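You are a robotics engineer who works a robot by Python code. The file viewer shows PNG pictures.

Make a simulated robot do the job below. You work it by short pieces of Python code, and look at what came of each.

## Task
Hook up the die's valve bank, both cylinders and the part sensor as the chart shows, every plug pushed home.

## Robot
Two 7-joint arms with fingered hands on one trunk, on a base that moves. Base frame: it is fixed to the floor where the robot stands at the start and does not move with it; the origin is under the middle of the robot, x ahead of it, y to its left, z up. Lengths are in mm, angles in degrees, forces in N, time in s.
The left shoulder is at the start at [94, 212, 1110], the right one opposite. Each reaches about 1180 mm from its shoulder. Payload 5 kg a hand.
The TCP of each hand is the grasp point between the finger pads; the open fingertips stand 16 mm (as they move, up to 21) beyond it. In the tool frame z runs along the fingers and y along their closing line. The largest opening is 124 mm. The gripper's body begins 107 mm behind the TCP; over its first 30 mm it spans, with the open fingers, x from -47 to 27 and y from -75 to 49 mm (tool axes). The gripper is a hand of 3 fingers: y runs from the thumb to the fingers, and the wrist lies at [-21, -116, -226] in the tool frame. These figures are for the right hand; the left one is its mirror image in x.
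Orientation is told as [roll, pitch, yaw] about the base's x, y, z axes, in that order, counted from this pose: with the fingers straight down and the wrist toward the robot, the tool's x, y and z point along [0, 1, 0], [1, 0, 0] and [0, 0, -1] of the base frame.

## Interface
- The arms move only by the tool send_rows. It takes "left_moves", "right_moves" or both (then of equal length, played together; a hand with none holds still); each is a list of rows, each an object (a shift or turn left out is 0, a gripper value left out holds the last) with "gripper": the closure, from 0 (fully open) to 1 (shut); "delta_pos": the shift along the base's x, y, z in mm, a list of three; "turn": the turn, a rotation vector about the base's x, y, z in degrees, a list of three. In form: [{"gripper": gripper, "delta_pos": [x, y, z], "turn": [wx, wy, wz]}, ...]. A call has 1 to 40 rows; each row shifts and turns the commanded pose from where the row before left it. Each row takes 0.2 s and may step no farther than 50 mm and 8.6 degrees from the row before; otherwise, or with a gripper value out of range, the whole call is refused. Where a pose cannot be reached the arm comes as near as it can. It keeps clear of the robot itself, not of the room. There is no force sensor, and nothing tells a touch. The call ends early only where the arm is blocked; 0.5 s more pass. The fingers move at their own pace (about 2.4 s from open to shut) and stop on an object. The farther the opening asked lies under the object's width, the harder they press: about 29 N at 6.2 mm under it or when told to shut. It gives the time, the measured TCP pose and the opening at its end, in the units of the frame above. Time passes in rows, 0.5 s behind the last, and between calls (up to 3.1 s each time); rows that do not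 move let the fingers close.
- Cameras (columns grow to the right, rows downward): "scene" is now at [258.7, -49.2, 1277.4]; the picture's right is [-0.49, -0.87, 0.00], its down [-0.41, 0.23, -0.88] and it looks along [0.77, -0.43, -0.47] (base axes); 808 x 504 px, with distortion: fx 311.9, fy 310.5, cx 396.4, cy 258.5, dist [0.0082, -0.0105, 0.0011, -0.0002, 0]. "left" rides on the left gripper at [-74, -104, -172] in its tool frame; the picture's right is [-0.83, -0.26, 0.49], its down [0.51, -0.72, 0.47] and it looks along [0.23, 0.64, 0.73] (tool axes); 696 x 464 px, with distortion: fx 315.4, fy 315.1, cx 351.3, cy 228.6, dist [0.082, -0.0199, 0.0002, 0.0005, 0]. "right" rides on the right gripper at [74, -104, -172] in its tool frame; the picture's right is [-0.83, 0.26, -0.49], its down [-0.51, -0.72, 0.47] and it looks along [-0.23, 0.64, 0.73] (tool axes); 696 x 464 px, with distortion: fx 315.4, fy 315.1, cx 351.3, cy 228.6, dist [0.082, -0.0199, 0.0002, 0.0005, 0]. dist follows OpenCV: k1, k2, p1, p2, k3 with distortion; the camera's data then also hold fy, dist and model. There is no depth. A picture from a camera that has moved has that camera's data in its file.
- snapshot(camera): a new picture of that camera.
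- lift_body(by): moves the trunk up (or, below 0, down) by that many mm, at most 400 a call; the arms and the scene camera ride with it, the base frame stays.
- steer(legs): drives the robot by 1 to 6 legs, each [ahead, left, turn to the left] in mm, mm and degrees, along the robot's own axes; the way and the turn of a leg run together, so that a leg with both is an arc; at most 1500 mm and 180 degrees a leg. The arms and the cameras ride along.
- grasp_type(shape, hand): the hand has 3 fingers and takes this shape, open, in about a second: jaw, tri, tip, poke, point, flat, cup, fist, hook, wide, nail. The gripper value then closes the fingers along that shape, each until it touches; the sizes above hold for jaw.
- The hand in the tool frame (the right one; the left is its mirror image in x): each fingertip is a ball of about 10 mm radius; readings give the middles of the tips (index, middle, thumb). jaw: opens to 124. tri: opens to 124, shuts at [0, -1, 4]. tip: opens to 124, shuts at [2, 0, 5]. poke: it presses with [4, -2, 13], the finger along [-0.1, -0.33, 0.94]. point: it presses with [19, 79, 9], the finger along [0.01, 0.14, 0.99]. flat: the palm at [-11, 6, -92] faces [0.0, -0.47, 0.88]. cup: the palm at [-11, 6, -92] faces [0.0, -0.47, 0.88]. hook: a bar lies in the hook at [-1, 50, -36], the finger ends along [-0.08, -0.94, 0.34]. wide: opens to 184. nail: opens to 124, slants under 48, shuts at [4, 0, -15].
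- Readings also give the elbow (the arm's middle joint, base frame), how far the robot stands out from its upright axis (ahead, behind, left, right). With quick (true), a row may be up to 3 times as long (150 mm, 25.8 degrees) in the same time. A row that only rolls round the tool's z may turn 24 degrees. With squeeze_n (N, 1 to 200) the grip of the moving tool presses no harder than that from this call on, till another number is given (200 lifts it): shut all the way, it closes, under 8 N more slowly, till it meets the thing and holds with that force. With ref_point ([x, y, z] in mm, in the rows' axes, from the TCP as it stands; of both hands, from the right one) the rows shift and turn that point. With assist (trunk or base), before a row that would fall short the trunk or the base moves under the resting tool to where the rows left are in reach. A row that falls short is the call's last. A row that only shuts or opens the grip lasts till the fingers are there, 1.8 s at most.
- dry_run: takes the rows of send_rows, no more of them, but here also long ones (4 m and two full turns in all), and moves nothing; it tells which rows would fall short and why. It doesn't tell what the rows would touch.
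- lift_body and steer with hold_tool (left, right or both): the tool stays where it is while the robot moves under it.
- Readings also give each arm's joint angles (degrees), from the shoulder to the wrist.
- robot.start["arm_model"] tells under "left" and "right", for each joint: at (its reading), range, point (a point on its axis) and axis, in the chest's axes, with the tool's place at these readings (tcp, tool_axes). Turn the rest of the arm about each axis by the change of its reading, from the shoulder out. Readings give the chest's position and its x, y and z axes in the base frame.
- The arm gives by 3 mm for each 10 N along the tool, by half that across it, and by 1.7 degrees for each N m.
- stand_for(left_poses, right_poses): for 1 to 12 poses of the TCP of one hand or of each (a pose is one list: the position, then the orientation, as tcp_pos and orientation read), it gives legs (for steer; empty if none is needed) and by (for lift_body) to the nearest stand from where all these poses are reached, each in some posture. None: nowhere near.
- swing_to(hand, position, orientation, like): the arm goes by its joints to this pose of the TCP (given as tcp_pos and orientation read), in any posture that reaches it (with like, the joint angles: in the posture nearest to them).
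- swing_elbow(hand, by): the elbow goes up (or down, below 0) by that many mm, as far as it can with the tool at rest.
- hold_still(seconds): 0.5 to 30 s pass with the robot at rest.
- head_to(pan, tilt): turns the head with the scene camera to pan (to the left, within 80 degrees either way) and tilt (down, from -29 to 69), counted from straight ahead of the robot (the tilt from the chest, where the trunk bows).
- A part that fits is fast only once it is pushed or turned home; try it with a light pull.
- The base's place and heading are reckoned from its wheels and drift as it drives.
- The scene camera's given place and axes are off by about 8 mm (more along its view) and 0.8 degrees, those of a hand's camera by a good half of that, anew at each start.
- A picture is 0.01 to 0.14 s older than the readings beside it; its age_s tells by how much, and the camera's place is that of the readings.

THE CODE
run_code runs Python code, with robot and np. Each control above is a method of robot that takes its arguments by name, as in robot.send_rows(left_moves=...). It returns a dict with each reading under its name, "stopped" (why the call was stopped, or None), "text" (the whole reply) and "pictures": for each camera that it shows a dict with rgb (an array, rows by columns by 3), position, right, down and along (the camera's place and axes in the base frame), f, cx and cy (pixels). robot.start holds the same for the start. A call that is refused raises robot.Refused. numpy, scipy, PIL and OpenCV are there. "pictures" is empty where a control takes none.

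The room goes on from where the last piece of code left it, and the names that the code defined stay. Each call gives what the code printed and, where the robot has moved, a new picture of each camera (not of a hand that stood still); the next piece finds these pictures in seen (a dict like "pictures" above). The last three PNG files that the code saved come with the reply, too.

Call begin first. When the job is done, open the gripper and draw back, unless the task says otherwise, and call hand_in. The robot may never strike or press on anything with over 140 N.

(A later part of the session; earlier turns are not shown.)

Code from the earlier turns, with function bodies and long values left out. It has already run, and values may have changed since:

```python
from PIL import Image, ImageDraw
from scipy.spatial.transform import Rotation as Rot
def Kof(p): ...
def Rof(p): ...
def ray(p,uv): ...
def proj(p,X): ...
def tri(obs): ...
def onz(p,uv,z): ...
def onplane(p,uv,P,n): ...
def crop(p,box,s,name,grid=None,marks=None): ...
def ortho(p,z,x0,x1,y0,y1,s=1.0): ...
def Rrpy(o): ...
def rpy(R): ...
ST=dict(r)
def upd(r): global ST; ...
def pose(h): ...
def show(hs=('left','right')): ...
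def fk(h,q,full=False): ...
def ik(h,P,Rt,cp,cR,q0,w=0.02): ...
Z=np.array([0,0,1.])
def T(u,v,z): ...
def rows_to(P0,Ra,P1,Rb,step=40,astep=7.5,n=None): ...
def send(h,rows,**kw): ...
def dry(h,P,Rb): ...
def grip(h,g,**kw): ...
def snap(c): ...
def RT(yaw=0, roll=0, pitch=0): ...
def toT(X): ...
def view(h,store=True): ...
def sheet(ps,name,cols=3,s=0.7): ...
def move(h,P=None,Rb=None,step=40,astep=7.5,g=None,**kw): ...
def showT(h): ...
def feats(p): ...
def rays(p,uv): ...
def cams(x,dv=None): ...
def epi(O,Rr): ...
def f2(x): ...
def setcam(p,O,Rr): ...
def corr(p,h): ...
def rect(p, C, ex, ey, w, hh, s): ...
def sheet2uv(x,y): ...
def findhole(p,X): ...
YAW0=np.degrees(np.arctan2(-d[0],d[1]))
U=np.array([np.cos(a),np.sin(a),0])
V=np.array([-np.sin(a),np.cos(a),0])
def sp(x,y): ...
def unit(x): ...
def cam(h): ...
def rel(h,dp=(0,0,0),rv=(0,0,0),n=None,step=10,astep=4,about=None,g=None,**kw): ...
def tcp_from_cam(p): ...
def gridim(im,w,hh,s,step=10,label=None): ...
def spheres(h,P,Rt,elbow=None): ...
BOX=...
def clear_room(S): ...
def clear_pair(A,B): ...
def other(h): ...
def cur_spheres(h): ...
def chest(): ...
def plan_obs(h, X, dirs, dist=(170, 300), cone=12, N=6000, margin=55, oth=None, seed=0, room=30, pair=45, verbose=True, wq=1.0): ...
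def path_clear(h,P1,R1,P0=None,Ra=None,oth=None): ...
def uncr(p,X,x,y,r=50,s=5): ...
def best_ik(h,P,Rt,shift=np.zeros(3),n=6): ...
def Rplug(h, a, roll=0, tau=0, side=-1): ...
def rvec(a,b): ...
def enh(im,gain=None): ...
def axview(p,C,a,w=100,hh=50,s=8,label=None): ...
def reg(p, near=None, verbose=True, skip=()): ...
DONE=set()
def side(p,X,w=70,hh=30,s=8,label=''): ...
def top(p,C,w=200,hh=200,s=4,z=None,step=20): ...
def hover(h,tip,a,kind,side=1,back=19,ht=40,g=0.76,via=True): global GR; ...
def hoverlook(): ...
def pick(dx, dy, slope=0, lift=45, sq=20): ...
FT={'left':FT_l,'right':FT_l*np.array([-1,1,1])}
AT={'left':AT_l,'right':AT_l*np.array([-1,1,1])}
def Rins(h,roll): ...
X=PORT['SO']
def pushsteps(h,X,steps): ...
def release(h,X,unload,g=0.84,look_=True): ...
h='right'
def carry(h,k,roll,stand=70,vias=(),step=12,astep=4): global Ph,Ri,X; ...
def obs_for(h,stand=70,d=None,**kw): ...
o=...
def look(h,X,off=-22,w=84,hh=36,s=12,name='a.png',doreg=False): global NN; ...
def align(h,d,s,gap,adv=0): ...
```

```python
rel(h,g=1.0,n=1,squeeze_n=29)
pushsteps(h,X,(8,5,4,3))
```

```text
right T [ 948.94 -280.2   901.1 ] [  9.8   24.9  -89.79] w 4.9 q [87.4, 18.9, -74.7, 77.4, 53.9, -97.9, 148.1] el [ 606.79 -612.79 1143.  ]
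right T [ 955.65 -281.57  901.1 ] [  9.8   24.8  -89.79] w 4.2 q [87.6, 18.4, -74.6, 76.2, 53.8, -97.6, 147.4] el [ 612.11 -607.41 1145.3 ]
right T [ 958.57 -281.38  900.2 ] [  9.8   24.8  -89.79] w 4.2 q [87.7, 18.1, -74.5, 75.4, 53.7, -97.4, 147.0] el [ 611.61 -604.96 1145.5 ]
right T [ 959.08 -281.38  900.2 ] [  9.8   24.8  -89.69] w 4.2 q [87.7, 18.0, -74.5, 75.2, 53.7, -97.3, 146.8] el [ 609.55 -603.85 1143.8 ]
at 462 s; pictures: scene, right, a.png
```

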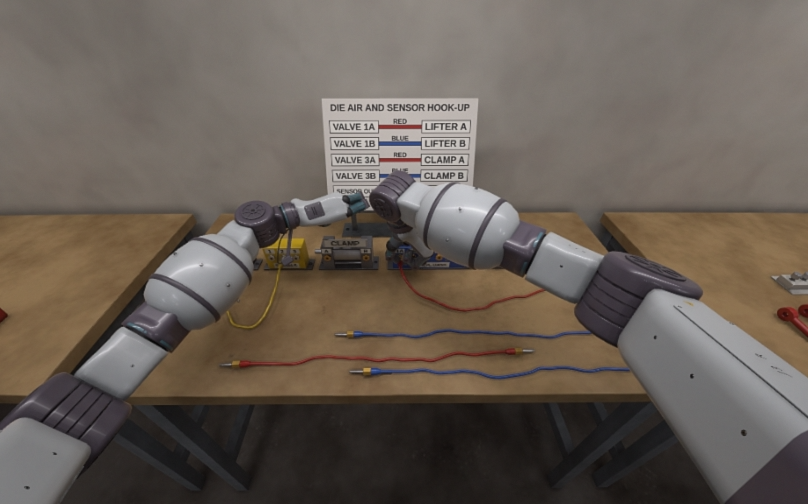

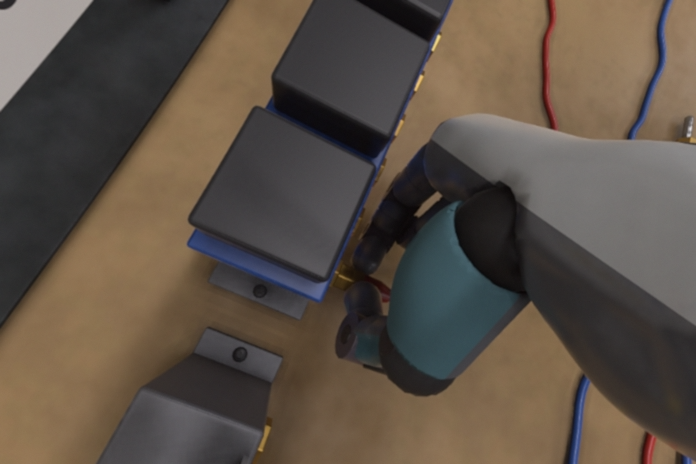

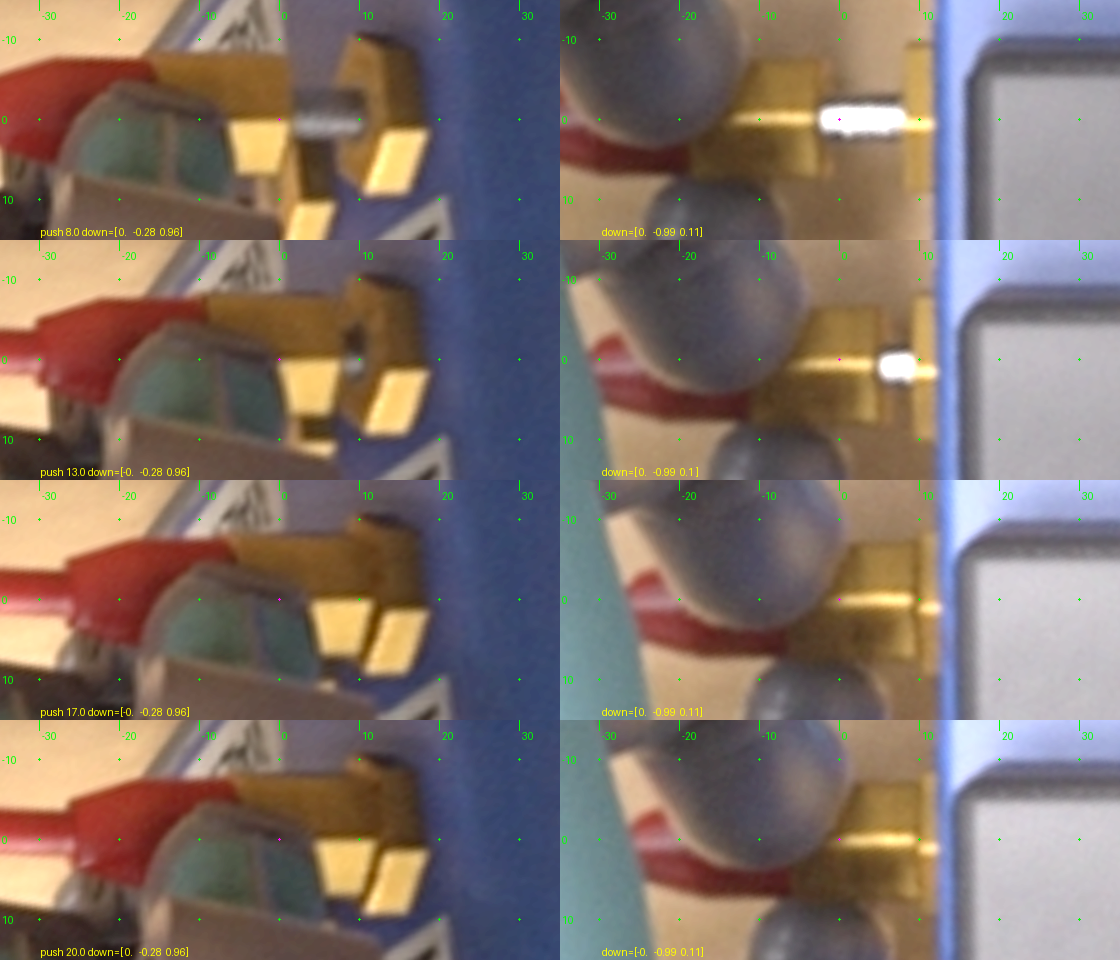

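```python
release(h,X,7.0);DONE.add('1A')
BOX.append(((900,-295,860),(977,-272,920)))
```

```text
right T [ 909.75 -309.08  958.8 ] [  9.9   24.9  -89.49] w 20.4 q [88.3, 24.8, -72.0, 89.1, 56.6, -104.0, 151.3] el [ 596.38 -658.52 1157.2 ]
at 467 s; pictures: scene, right, a.png
```

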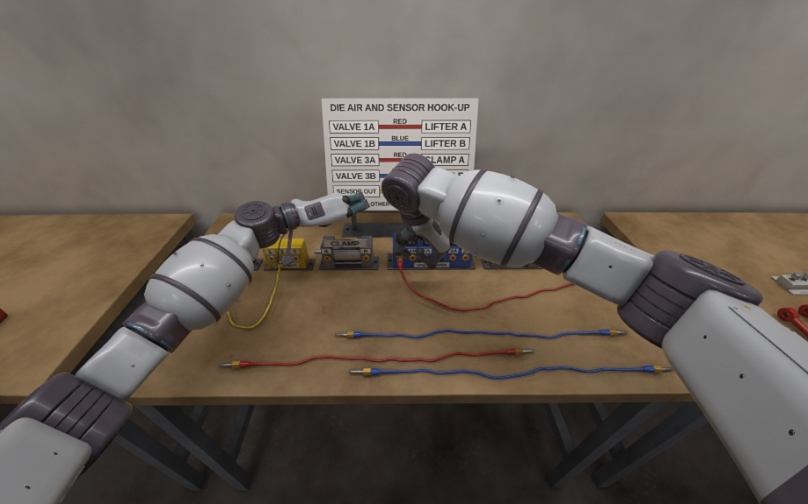

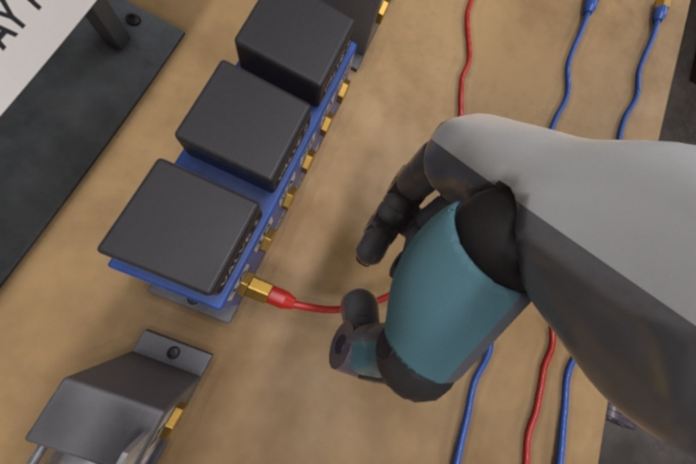

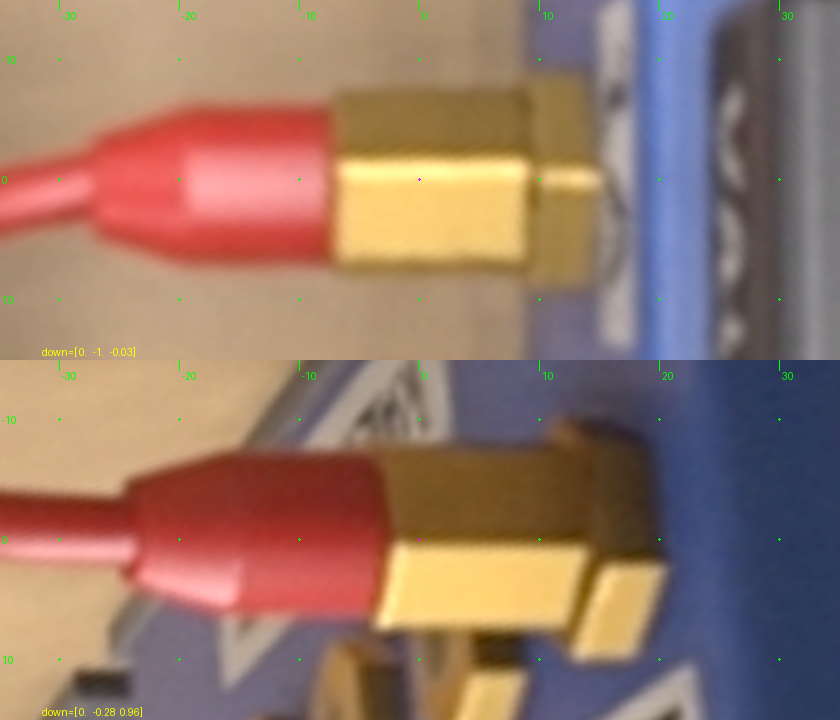

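```python
rel('left',220*V+40*Z-60*U,step=30);showT('left')
move(h,T(820,-230,965),Rplug(h,V,side=1),step=25,astep=6)
p=hover(h,T(753,-128,0),V,'h',back=20)
```

```text
left T [ 981.88   46.83 1075.5 ] [  64.8   -31.4  -107.49] w 5.6 q [55.9, 48.3, -24.7, 77.8, 138.7, -54.3, -130.2] el [ 404.62  283.97 1062.6 ]
every row is in reach (57, 223)
right T [ 752.14 -179.05  894.5 ] [ 0.1   0.2  -0.19] w 28.7 q [94.4, 22.5, -97.6, 112.4, 34.4, -85.4, 95.4] el [ 615.27 -636.67 1184.3 ]
tcp [ 751.76 -178.67  894.63] plan [ 753.  -177.7  895. ]
at 476 s; pictures: scene, right, left, a.png
```

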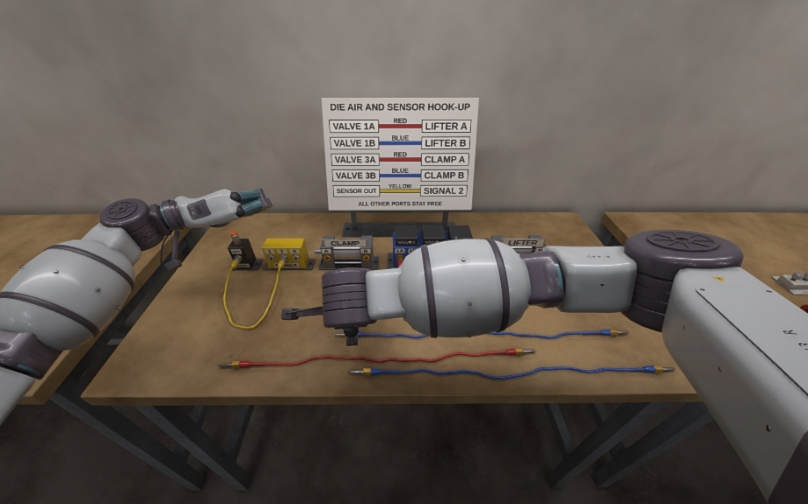

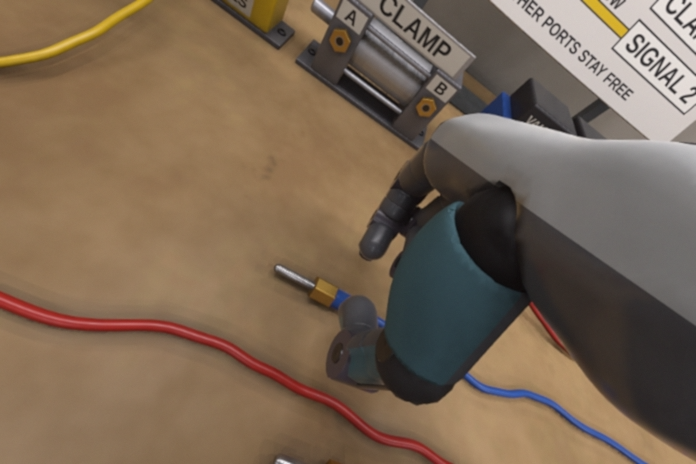

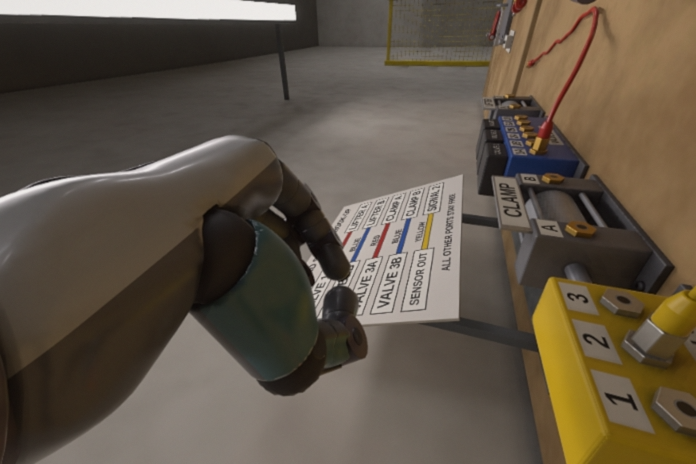

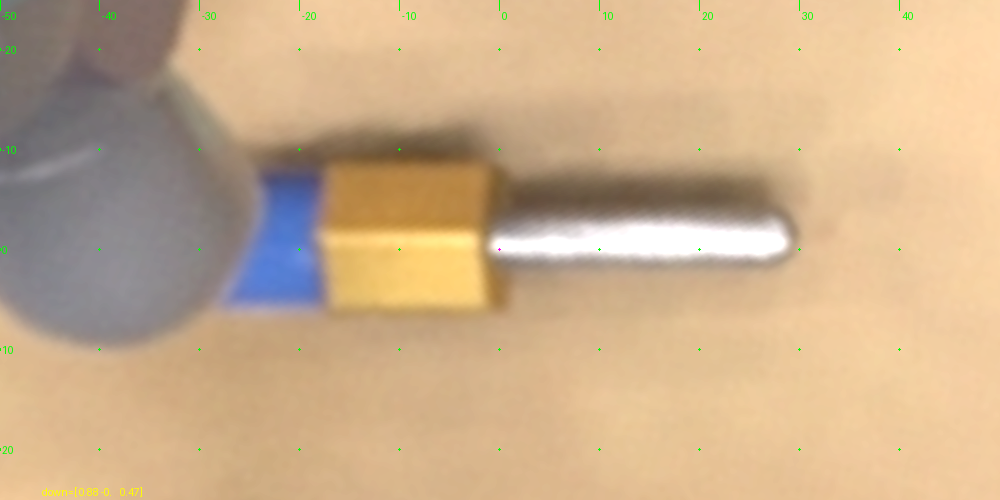

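```python
pick(-0.3,-1.2)
```

```text
right T [ 752.4  -178.79  855.6 ] [ 0.2   0.1  -0.19] w 29.2 q [91.8, 22.0, -99.5, 110.0, 31.1, -83.2, 96.2] el [ 607.11 -632.73 1163.5 ]
widths [11.2, 10.6, 9.6, 6.5, 5.7, 5.7]
right T [ 752.65 -178.53  899.  ] [ 0.2   0.2  -0.19] w 5.7 q [94.3, 22.6, -97.0, 112.6, 34.6, -85.8, 95.0] el [ 612.62 -639.16 1183.5 ]
at 486 s; pictures: scene, right, a.png
```

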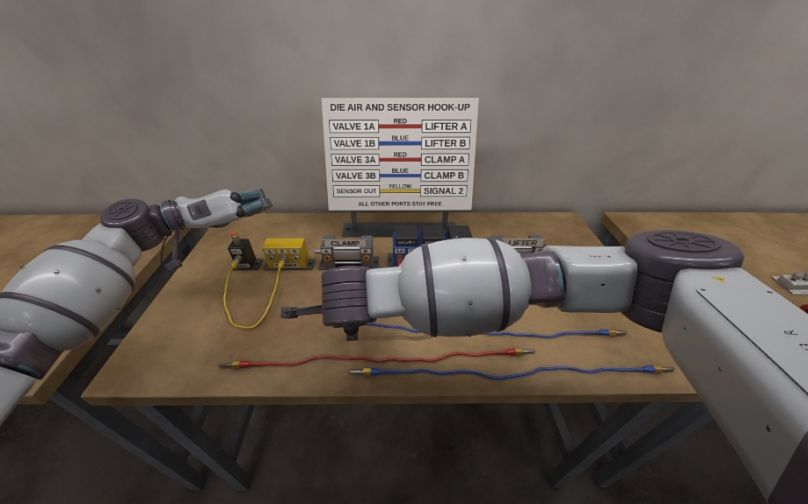

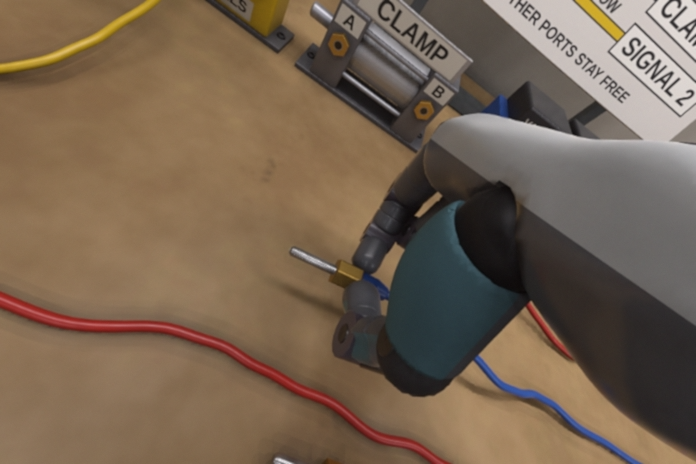

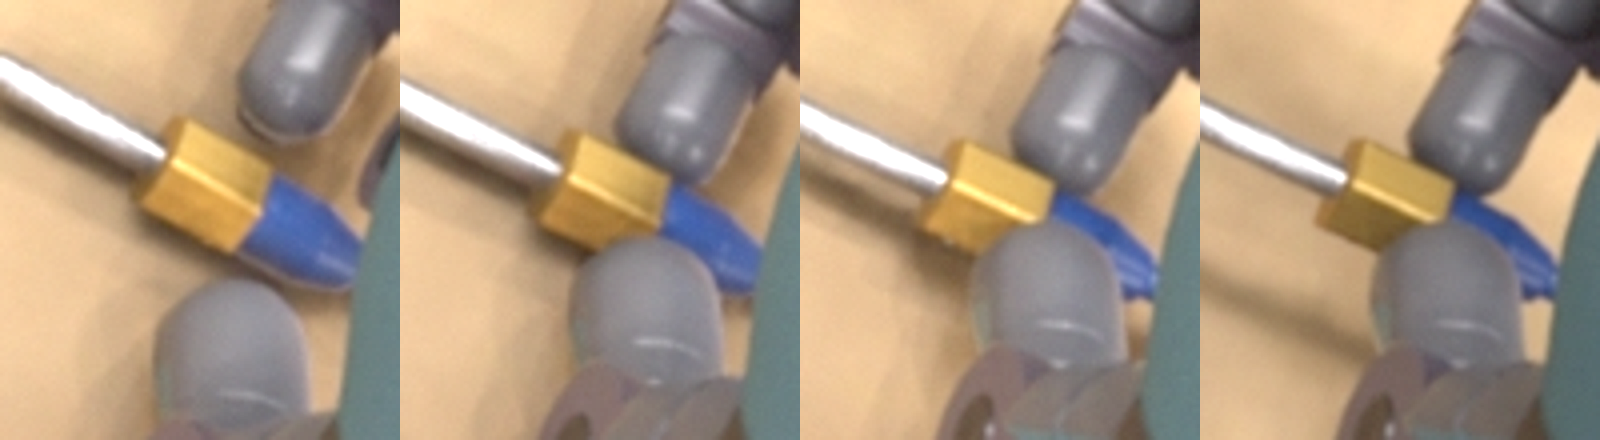

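```python
R_ok=Rot.from_euler('z',YAW0,degrees=True).as_matrix()@Rrpy([9.8,24.9,-89.5])
FT['right']=R_ok.T@T(18.5,-2.3,9.5);AT['right']=R_ok.T@U;print(FT,AT)
ok=carry(h,'CB',25)
if ok:o=obs_for(h)
```

```text
{'left': array([-21.37,  -2.85,  -4.56]), 'right': array([19.85, -1.77, -6.37])} {'left': array([-0.99, -0.  ,  0.13]), 'right': array([0.99, 0.01, 0.17])}
every row is in reach
right T [ 887.46 -189.21  897.4 ] [  9.6   25.   -89.59] w 5.4 q [82.0, 12.0, -70.4, 82.7, 48.0, -105.4, 155.0] el [ 602.19 -555.13 1096.8 ]
obs left [1041.27  -77.93 1036.99] [  64.88  -31.59 -107.72] D 274 [-0.2   0.94  0.28] q [  62.   37.  -32.   73.  132.  -48. -131.] clear 31 45
(31, 56) every row is in reach
at 491 s; pictures: scene, right
```

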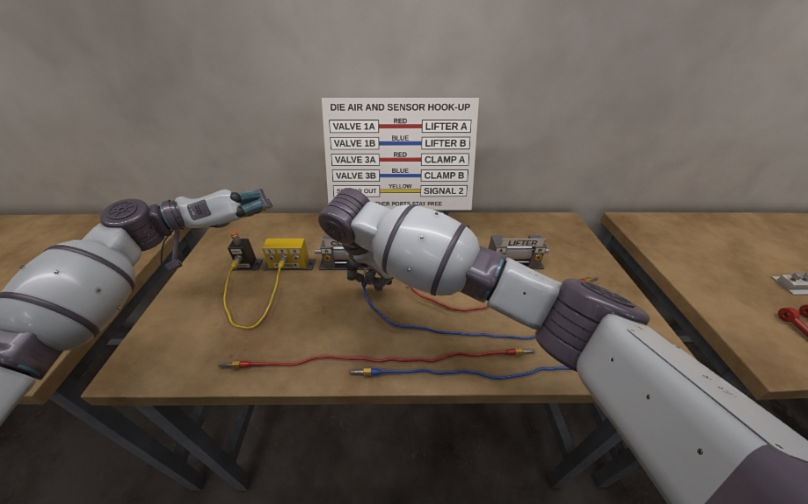

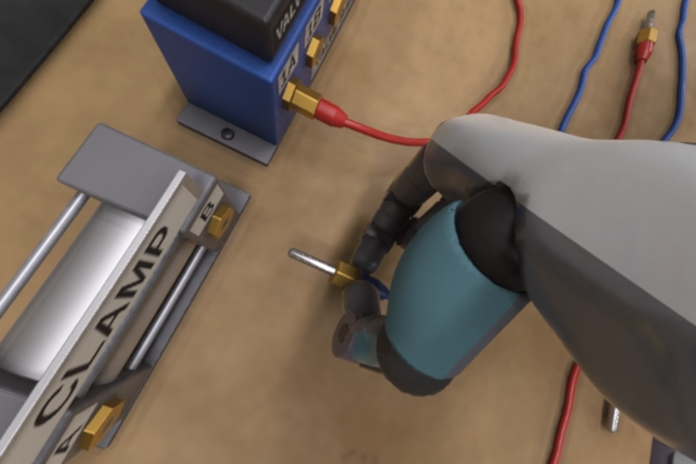

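```python
move('left',*o,step=15);showT('left')
rel(h,32*U,step=8);showT(h)
pl,pr=look(h,X,off=-22)
```

```text
left T [1041.55  -77.61 1035.9 ] [  64.9   -31.4  -107.59] w 5.6 q [61.5, 37.0, -31.6, 72.8, 132.2, -48.0, -131.1] el [ 468.26  209.25 1035.9 ]
right T [ 918.93 -187.85  899.4 ] [  9.6   25.   -89.59] w 5.4 q [83.8, 10.3, -70.7, 76.6, 48.3, -103.1, 151.7] el [ 607.35 -540.5  1111.7 ]
at 495 s; pictures: scene, right, left, a.png
```

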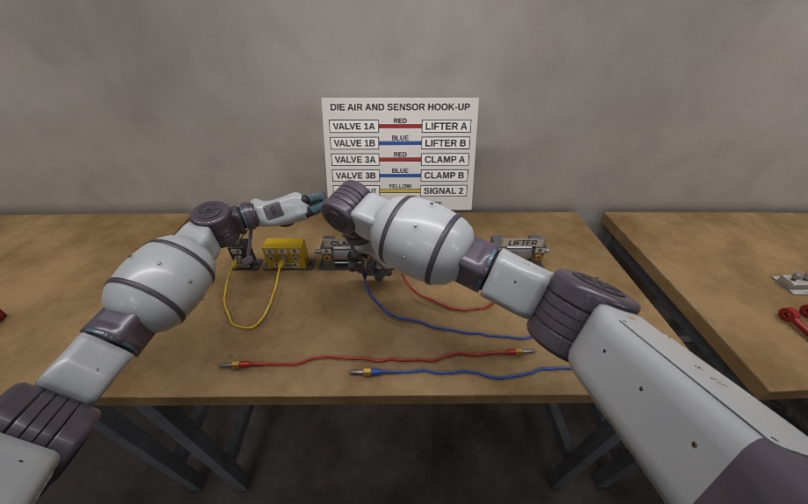

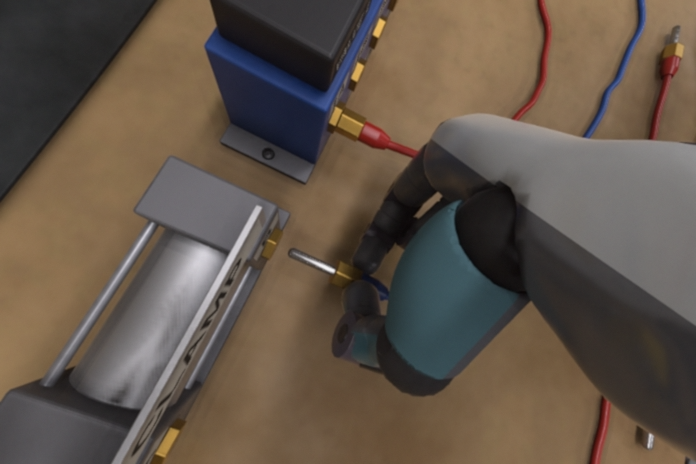

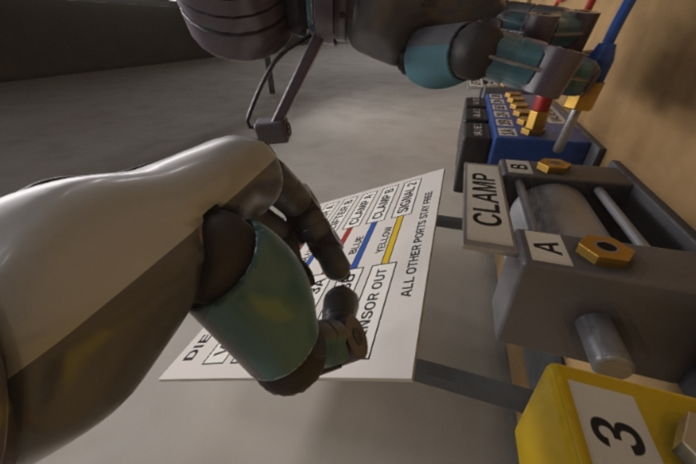

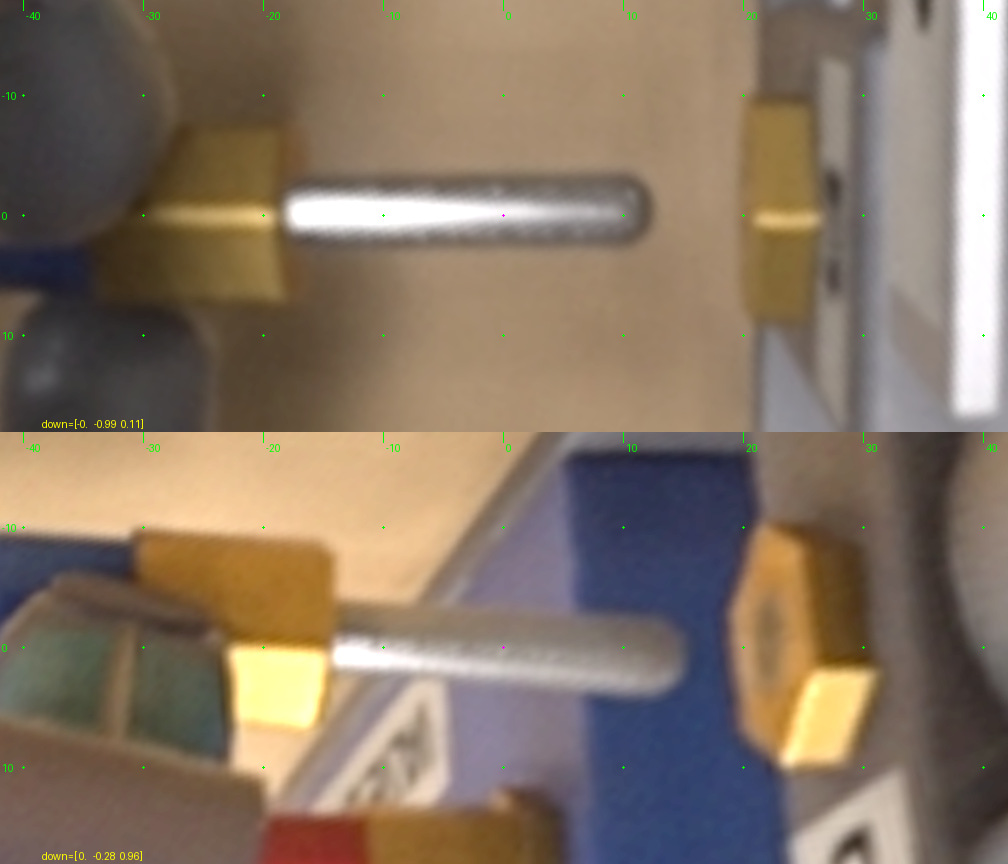

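```python
align(h,[0,1.3],[-0.006,0.075],8.3,adv=5)
pl,pr=look(h,X,off=-20)
```

```text
offset v,z [0.16 1.4 ] slope deg [0.87 4.73]
right T [ 922.59 -186.79  901.9 ] [  4.6   24.9  -92.59] w 5.4 q [84.6, 8.4, -69.2, 71.8, 51.2, -105.1, 149.6] el [ 615.74 -525.7  1117.5 ]
at 496 s; pictures: scene, right, a.png
```

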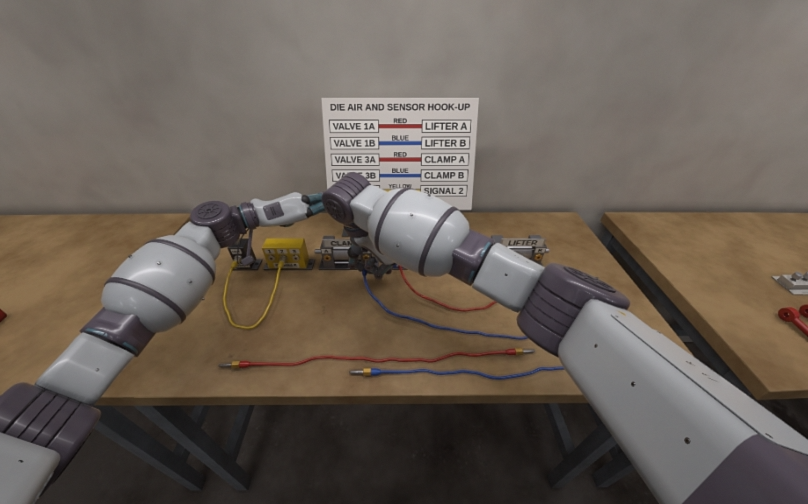

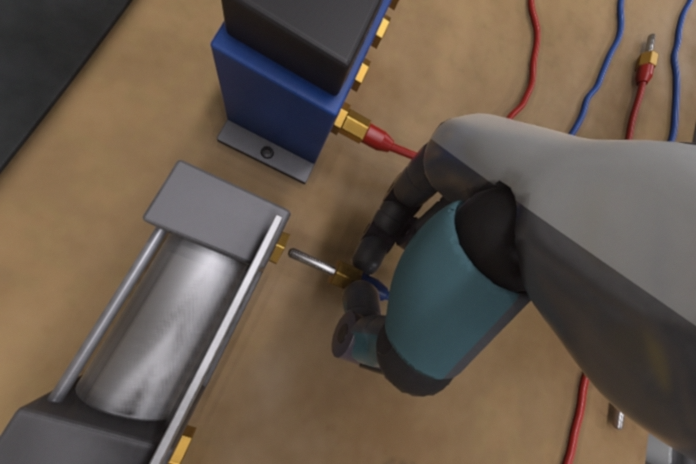

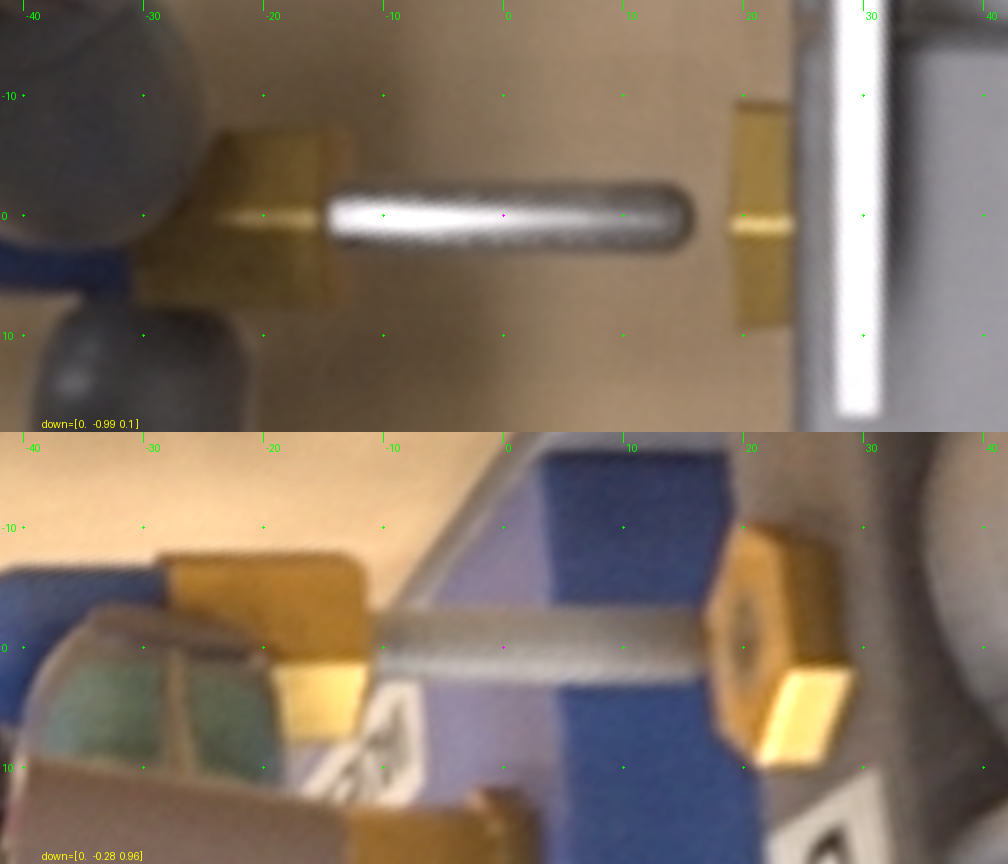

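```python
def insert(h,gap,stem=29.5,over=7.5):
    u0=pose(h)[0]@U;ims=[];tot=0
    plan=[(gap+8,2,None),(stem-8-9,3,None),(9,1.5,29),(over-3,1.5,None),(3,1.5,None)] if stem>15 else [(gap+4,2,None),(stem-4,1.5,29),(over-3,1.5,None),(3,1.5,None)]
    for i,(d,st,sq) in enumerate(plan):
        if sq:rel(h,g=1.0,n=1,squeeze_n=sq)
        rel(h,d*U,step=st);tot+=d;lag=tot-(pose(h)[0]@U-u0)
        print('cmd %.1f lag %.1f w %.1f'%(tot,lag,ST[h+'_gripper_width']))
        ims+=[side(cam(other(h)),X,label='cmd %.1f'%tot),side(cam(h),X)]
        if i==0 and lag>4.5:print('not going in');break
    sheet(ims,'a.png',cols=2,s=1)
rel(h,0.2*V,n=1)
insert(h,3.5)
```

```text
cmd 11.5 lag -0.9 w 5.4
cmd 24.0 lag 1.2 w 4.8
cmd 33.0 lag 2.8 w 5.1
cmd 37.5 lag 1.7 w 5.0
cmd 40.5 lag 5.3 w 5.0
at 503 s; pictures: scene, right, a.png
```

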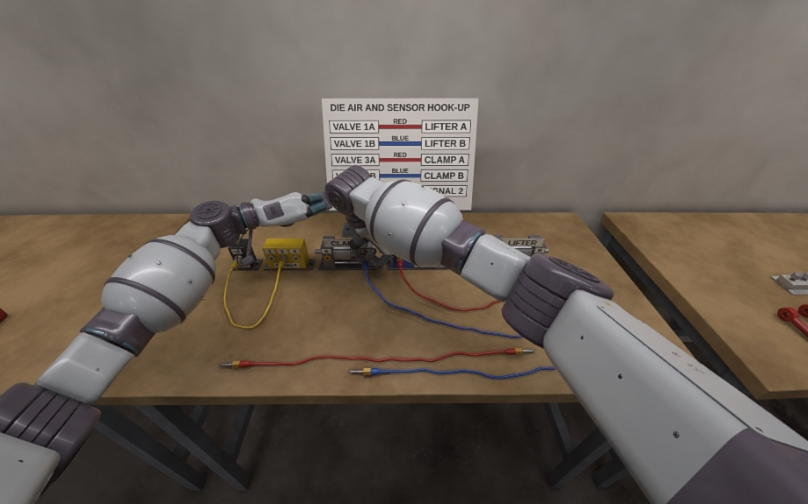

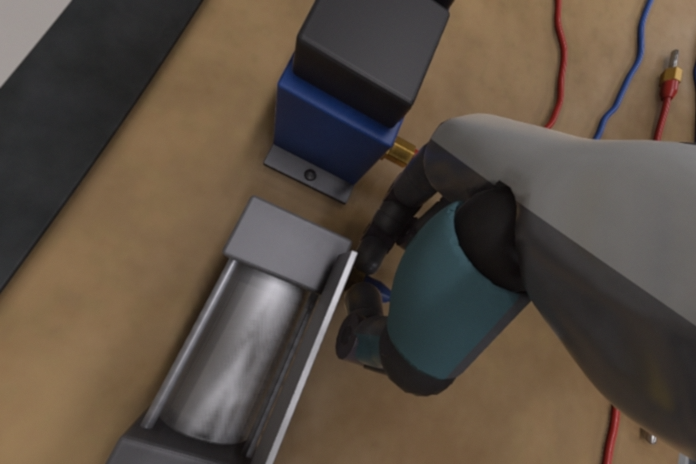

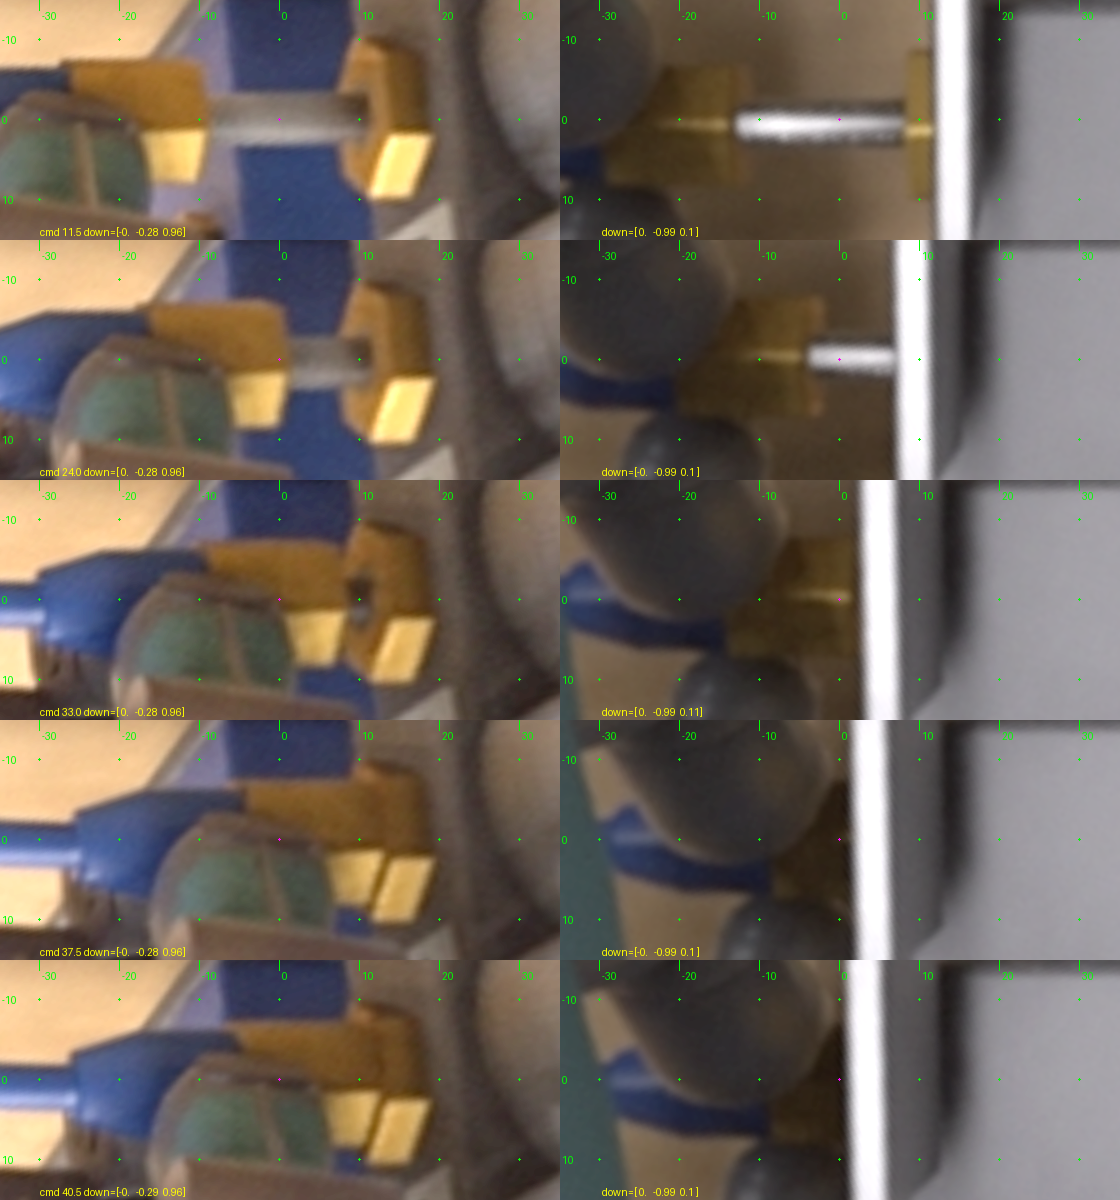

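```python
release(h,X,6.5);DONE.add('CB');BOX.append(((900,-200,860),(977,-178,920)))
Image.open('a.png').save('b.png')
rel('left',250*V+70*Z-80*U,step=30);move('left',T(850,430,1150),RT(-30));showT('left')
move(h,T(790,-20,1000),Rplug(h,V,side=1),step=25,astep=6);showT(h)
p=cam(h)
Image.fromarray(top(p,T(700,80,867.4),w=200,hh=160,s=5)).save('a.png')
```

```text
right T [ 912.86 -214.42  959.9 ] [  4.6   25.   -92.59] w 21.2 q [90.9, 13.5, -73.5, 78.5, 60.3, -106.4, 153.4] el [ 628.32 -564.06 1168.5 ]
left T [ 847.73  430.27 1150.1 ] [ -0.3   -0.2  -29.89] w 5.6 q [84.2, 72.8, -44.3, 65.8, 98.5, -77.6, -40.5] el [ 349.41  386.66 1261.7 ]
right T [ 789.4   -19.07 1000.1 ] [-0.3  -0.3  -0.09] w 21.0 q [105.2, 3.2, -95.2, 95.7, 47.5, -87.8, 94.9] el [ 654.74 -480.53 1268.2 ]
at 518 s; pictures: scene, right, left, b.png, a.png
```

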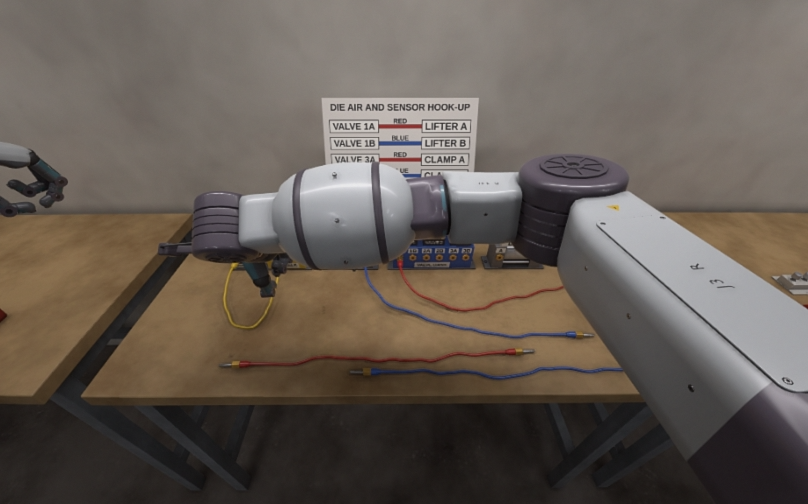

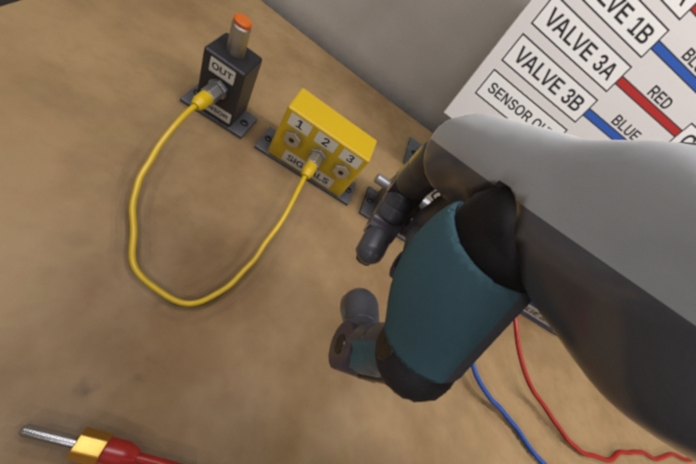

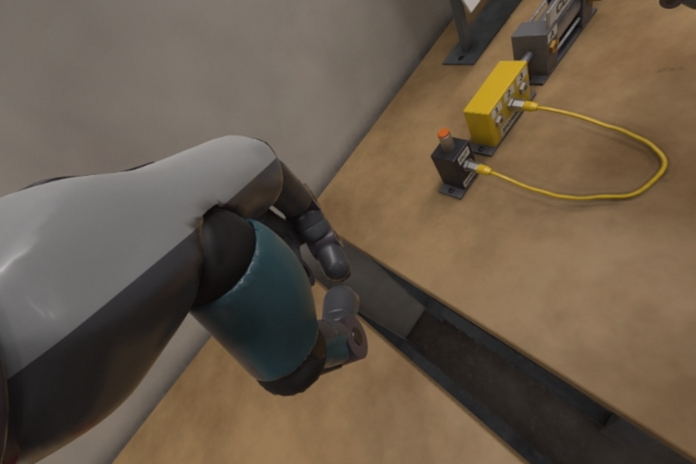

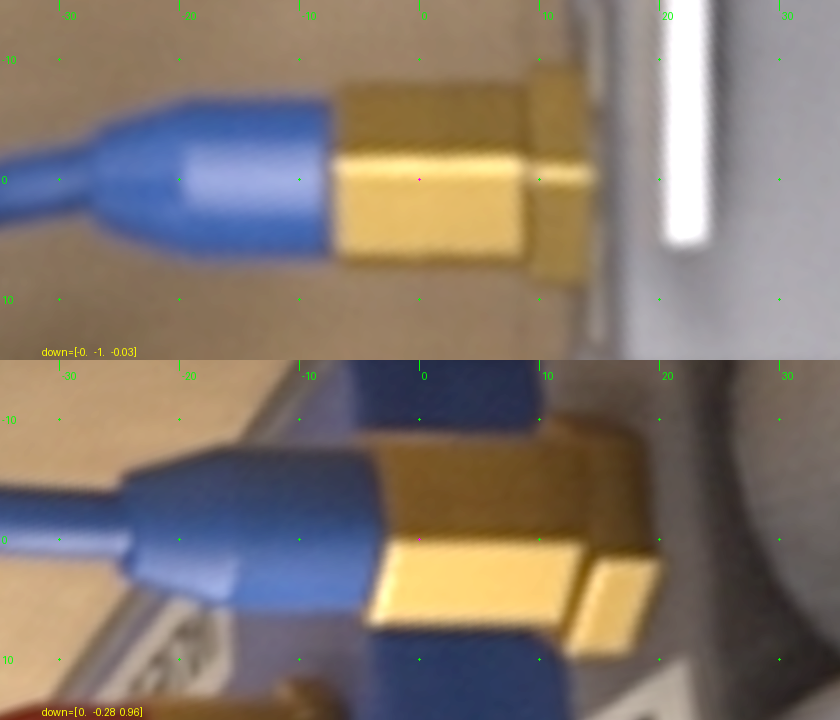

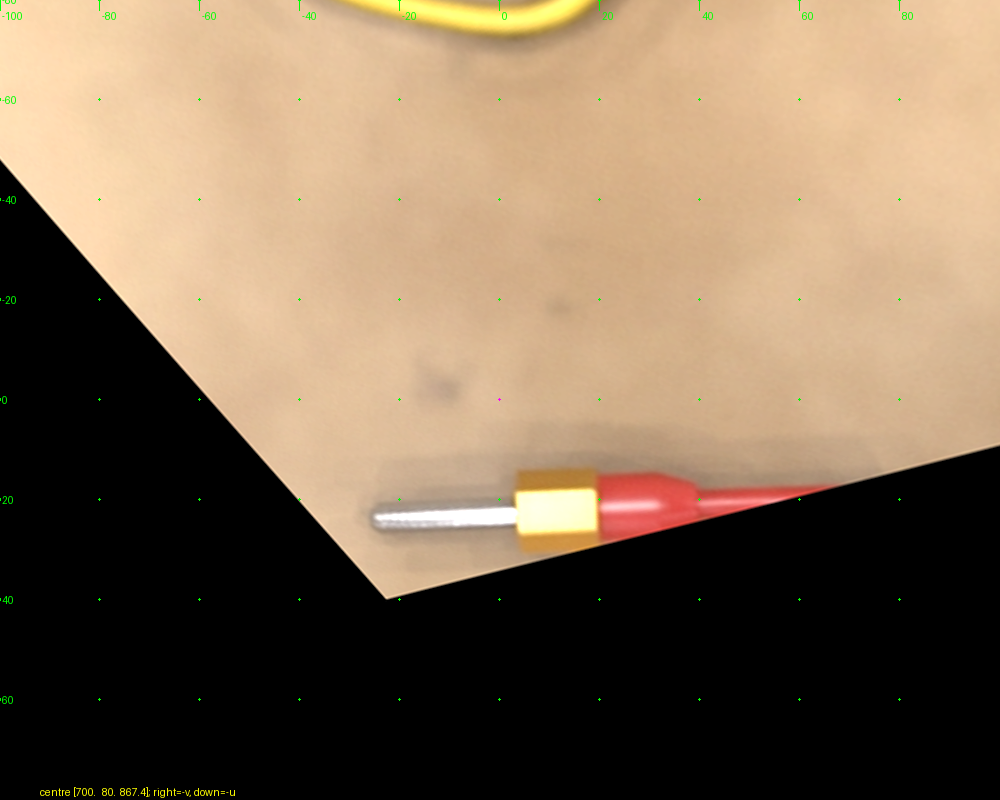

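```python
p=hover(h,T(676.3,106,0),T(-0.045,1,0),'h',back=20)
```

```text
every row is in reach (33, 259)
right T [679.9   56.23 893.4 ] [-0.2  -0.1   2.31] w 29.9 q [87.7, -5.1, -93.9, 95.5, 31.2, -95.3, 96.4] el [ 615.05 -409.57 1128.6 ]
tcp [681.15  56.07 894.08] plan [678.53  56.35 895.  ]
at 521 s; pictures: scene, right, a.png
```

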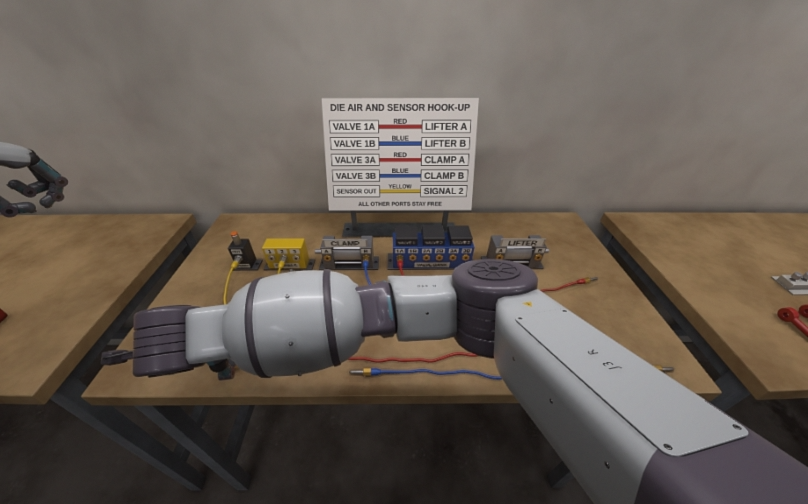

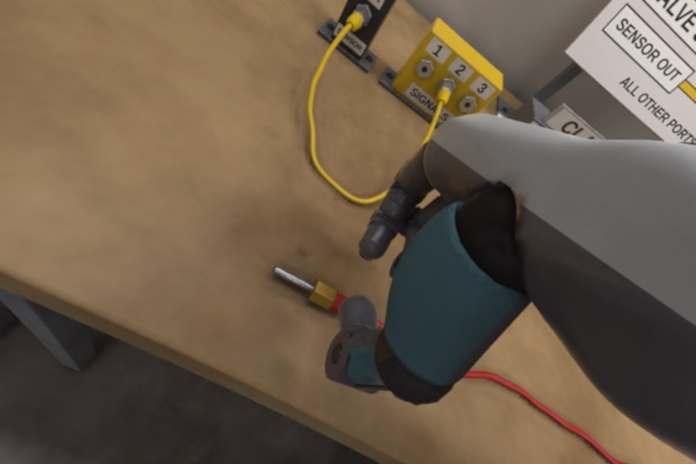

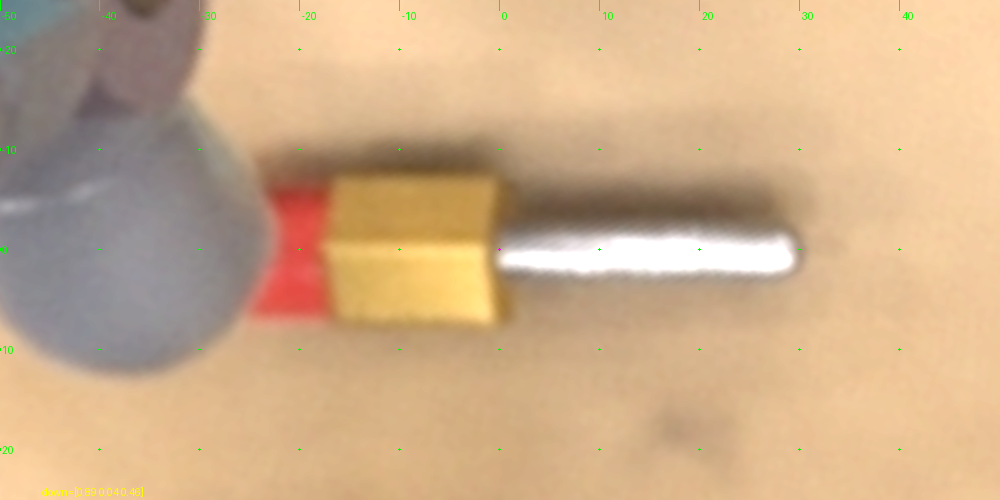

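```python
pick(0.3,0.1,lift=62)
Image.open('a.png').save('b.png')
def dirv(deg):return U*np.cos(np.radians(deg))+V*np.sin(np.radians(deg))
if ST['right_gripper_width']>3:
    ok=carry(h,'CA',25,vias=[(T(780,15,918),Rplug(h,dirv(65),side=1,roll=8)),(T(850,-45,915),Rplug(h,dirv(30),side=1,roll=18,tau=5))])
    if ok:o=obs_for(h)
```

```text
right T [677.33  56.82 856.1 ] [-0.1  -0.2   2.31] w 30.1 q [82.6, -5.0, -93.5, 93.7, 25.8, -94.5, 94.6] el [ 597.65 -409.87 1094.8 ]
widths [10.9, 8.4, 6.1, 5.8, 4.9, 4.9]
right T [677.74  56.29 917.1 ] [-0.1  -0.1   2.31] w 4.9 q [85.2, -5.1, -89.5, 96.9, 28.8, -99.0, 93.0] el [ 608.07 -410.39 1115.3 ]
every row is in reach
right T [886.48 -77.63 899.4 ] [ 10.    24.9  -89.59] w 4.0 q [87.6, 0.6, -78.0, 71.1, 52.7, -101.3, 160.1] el [ 625.92 -460.01 1137.3 ]
obs left [1079.59   19.27  993.11] [ 34.6  -29.95 -81.36] D 250 [-0.18  0.87  0.47] q [ 68.  36. -30.  62. 110. -54. -98.] clear 29 38
(29, 77) every row is in reach
at 538 s; pictures: scene, right, a.png, b.png
```

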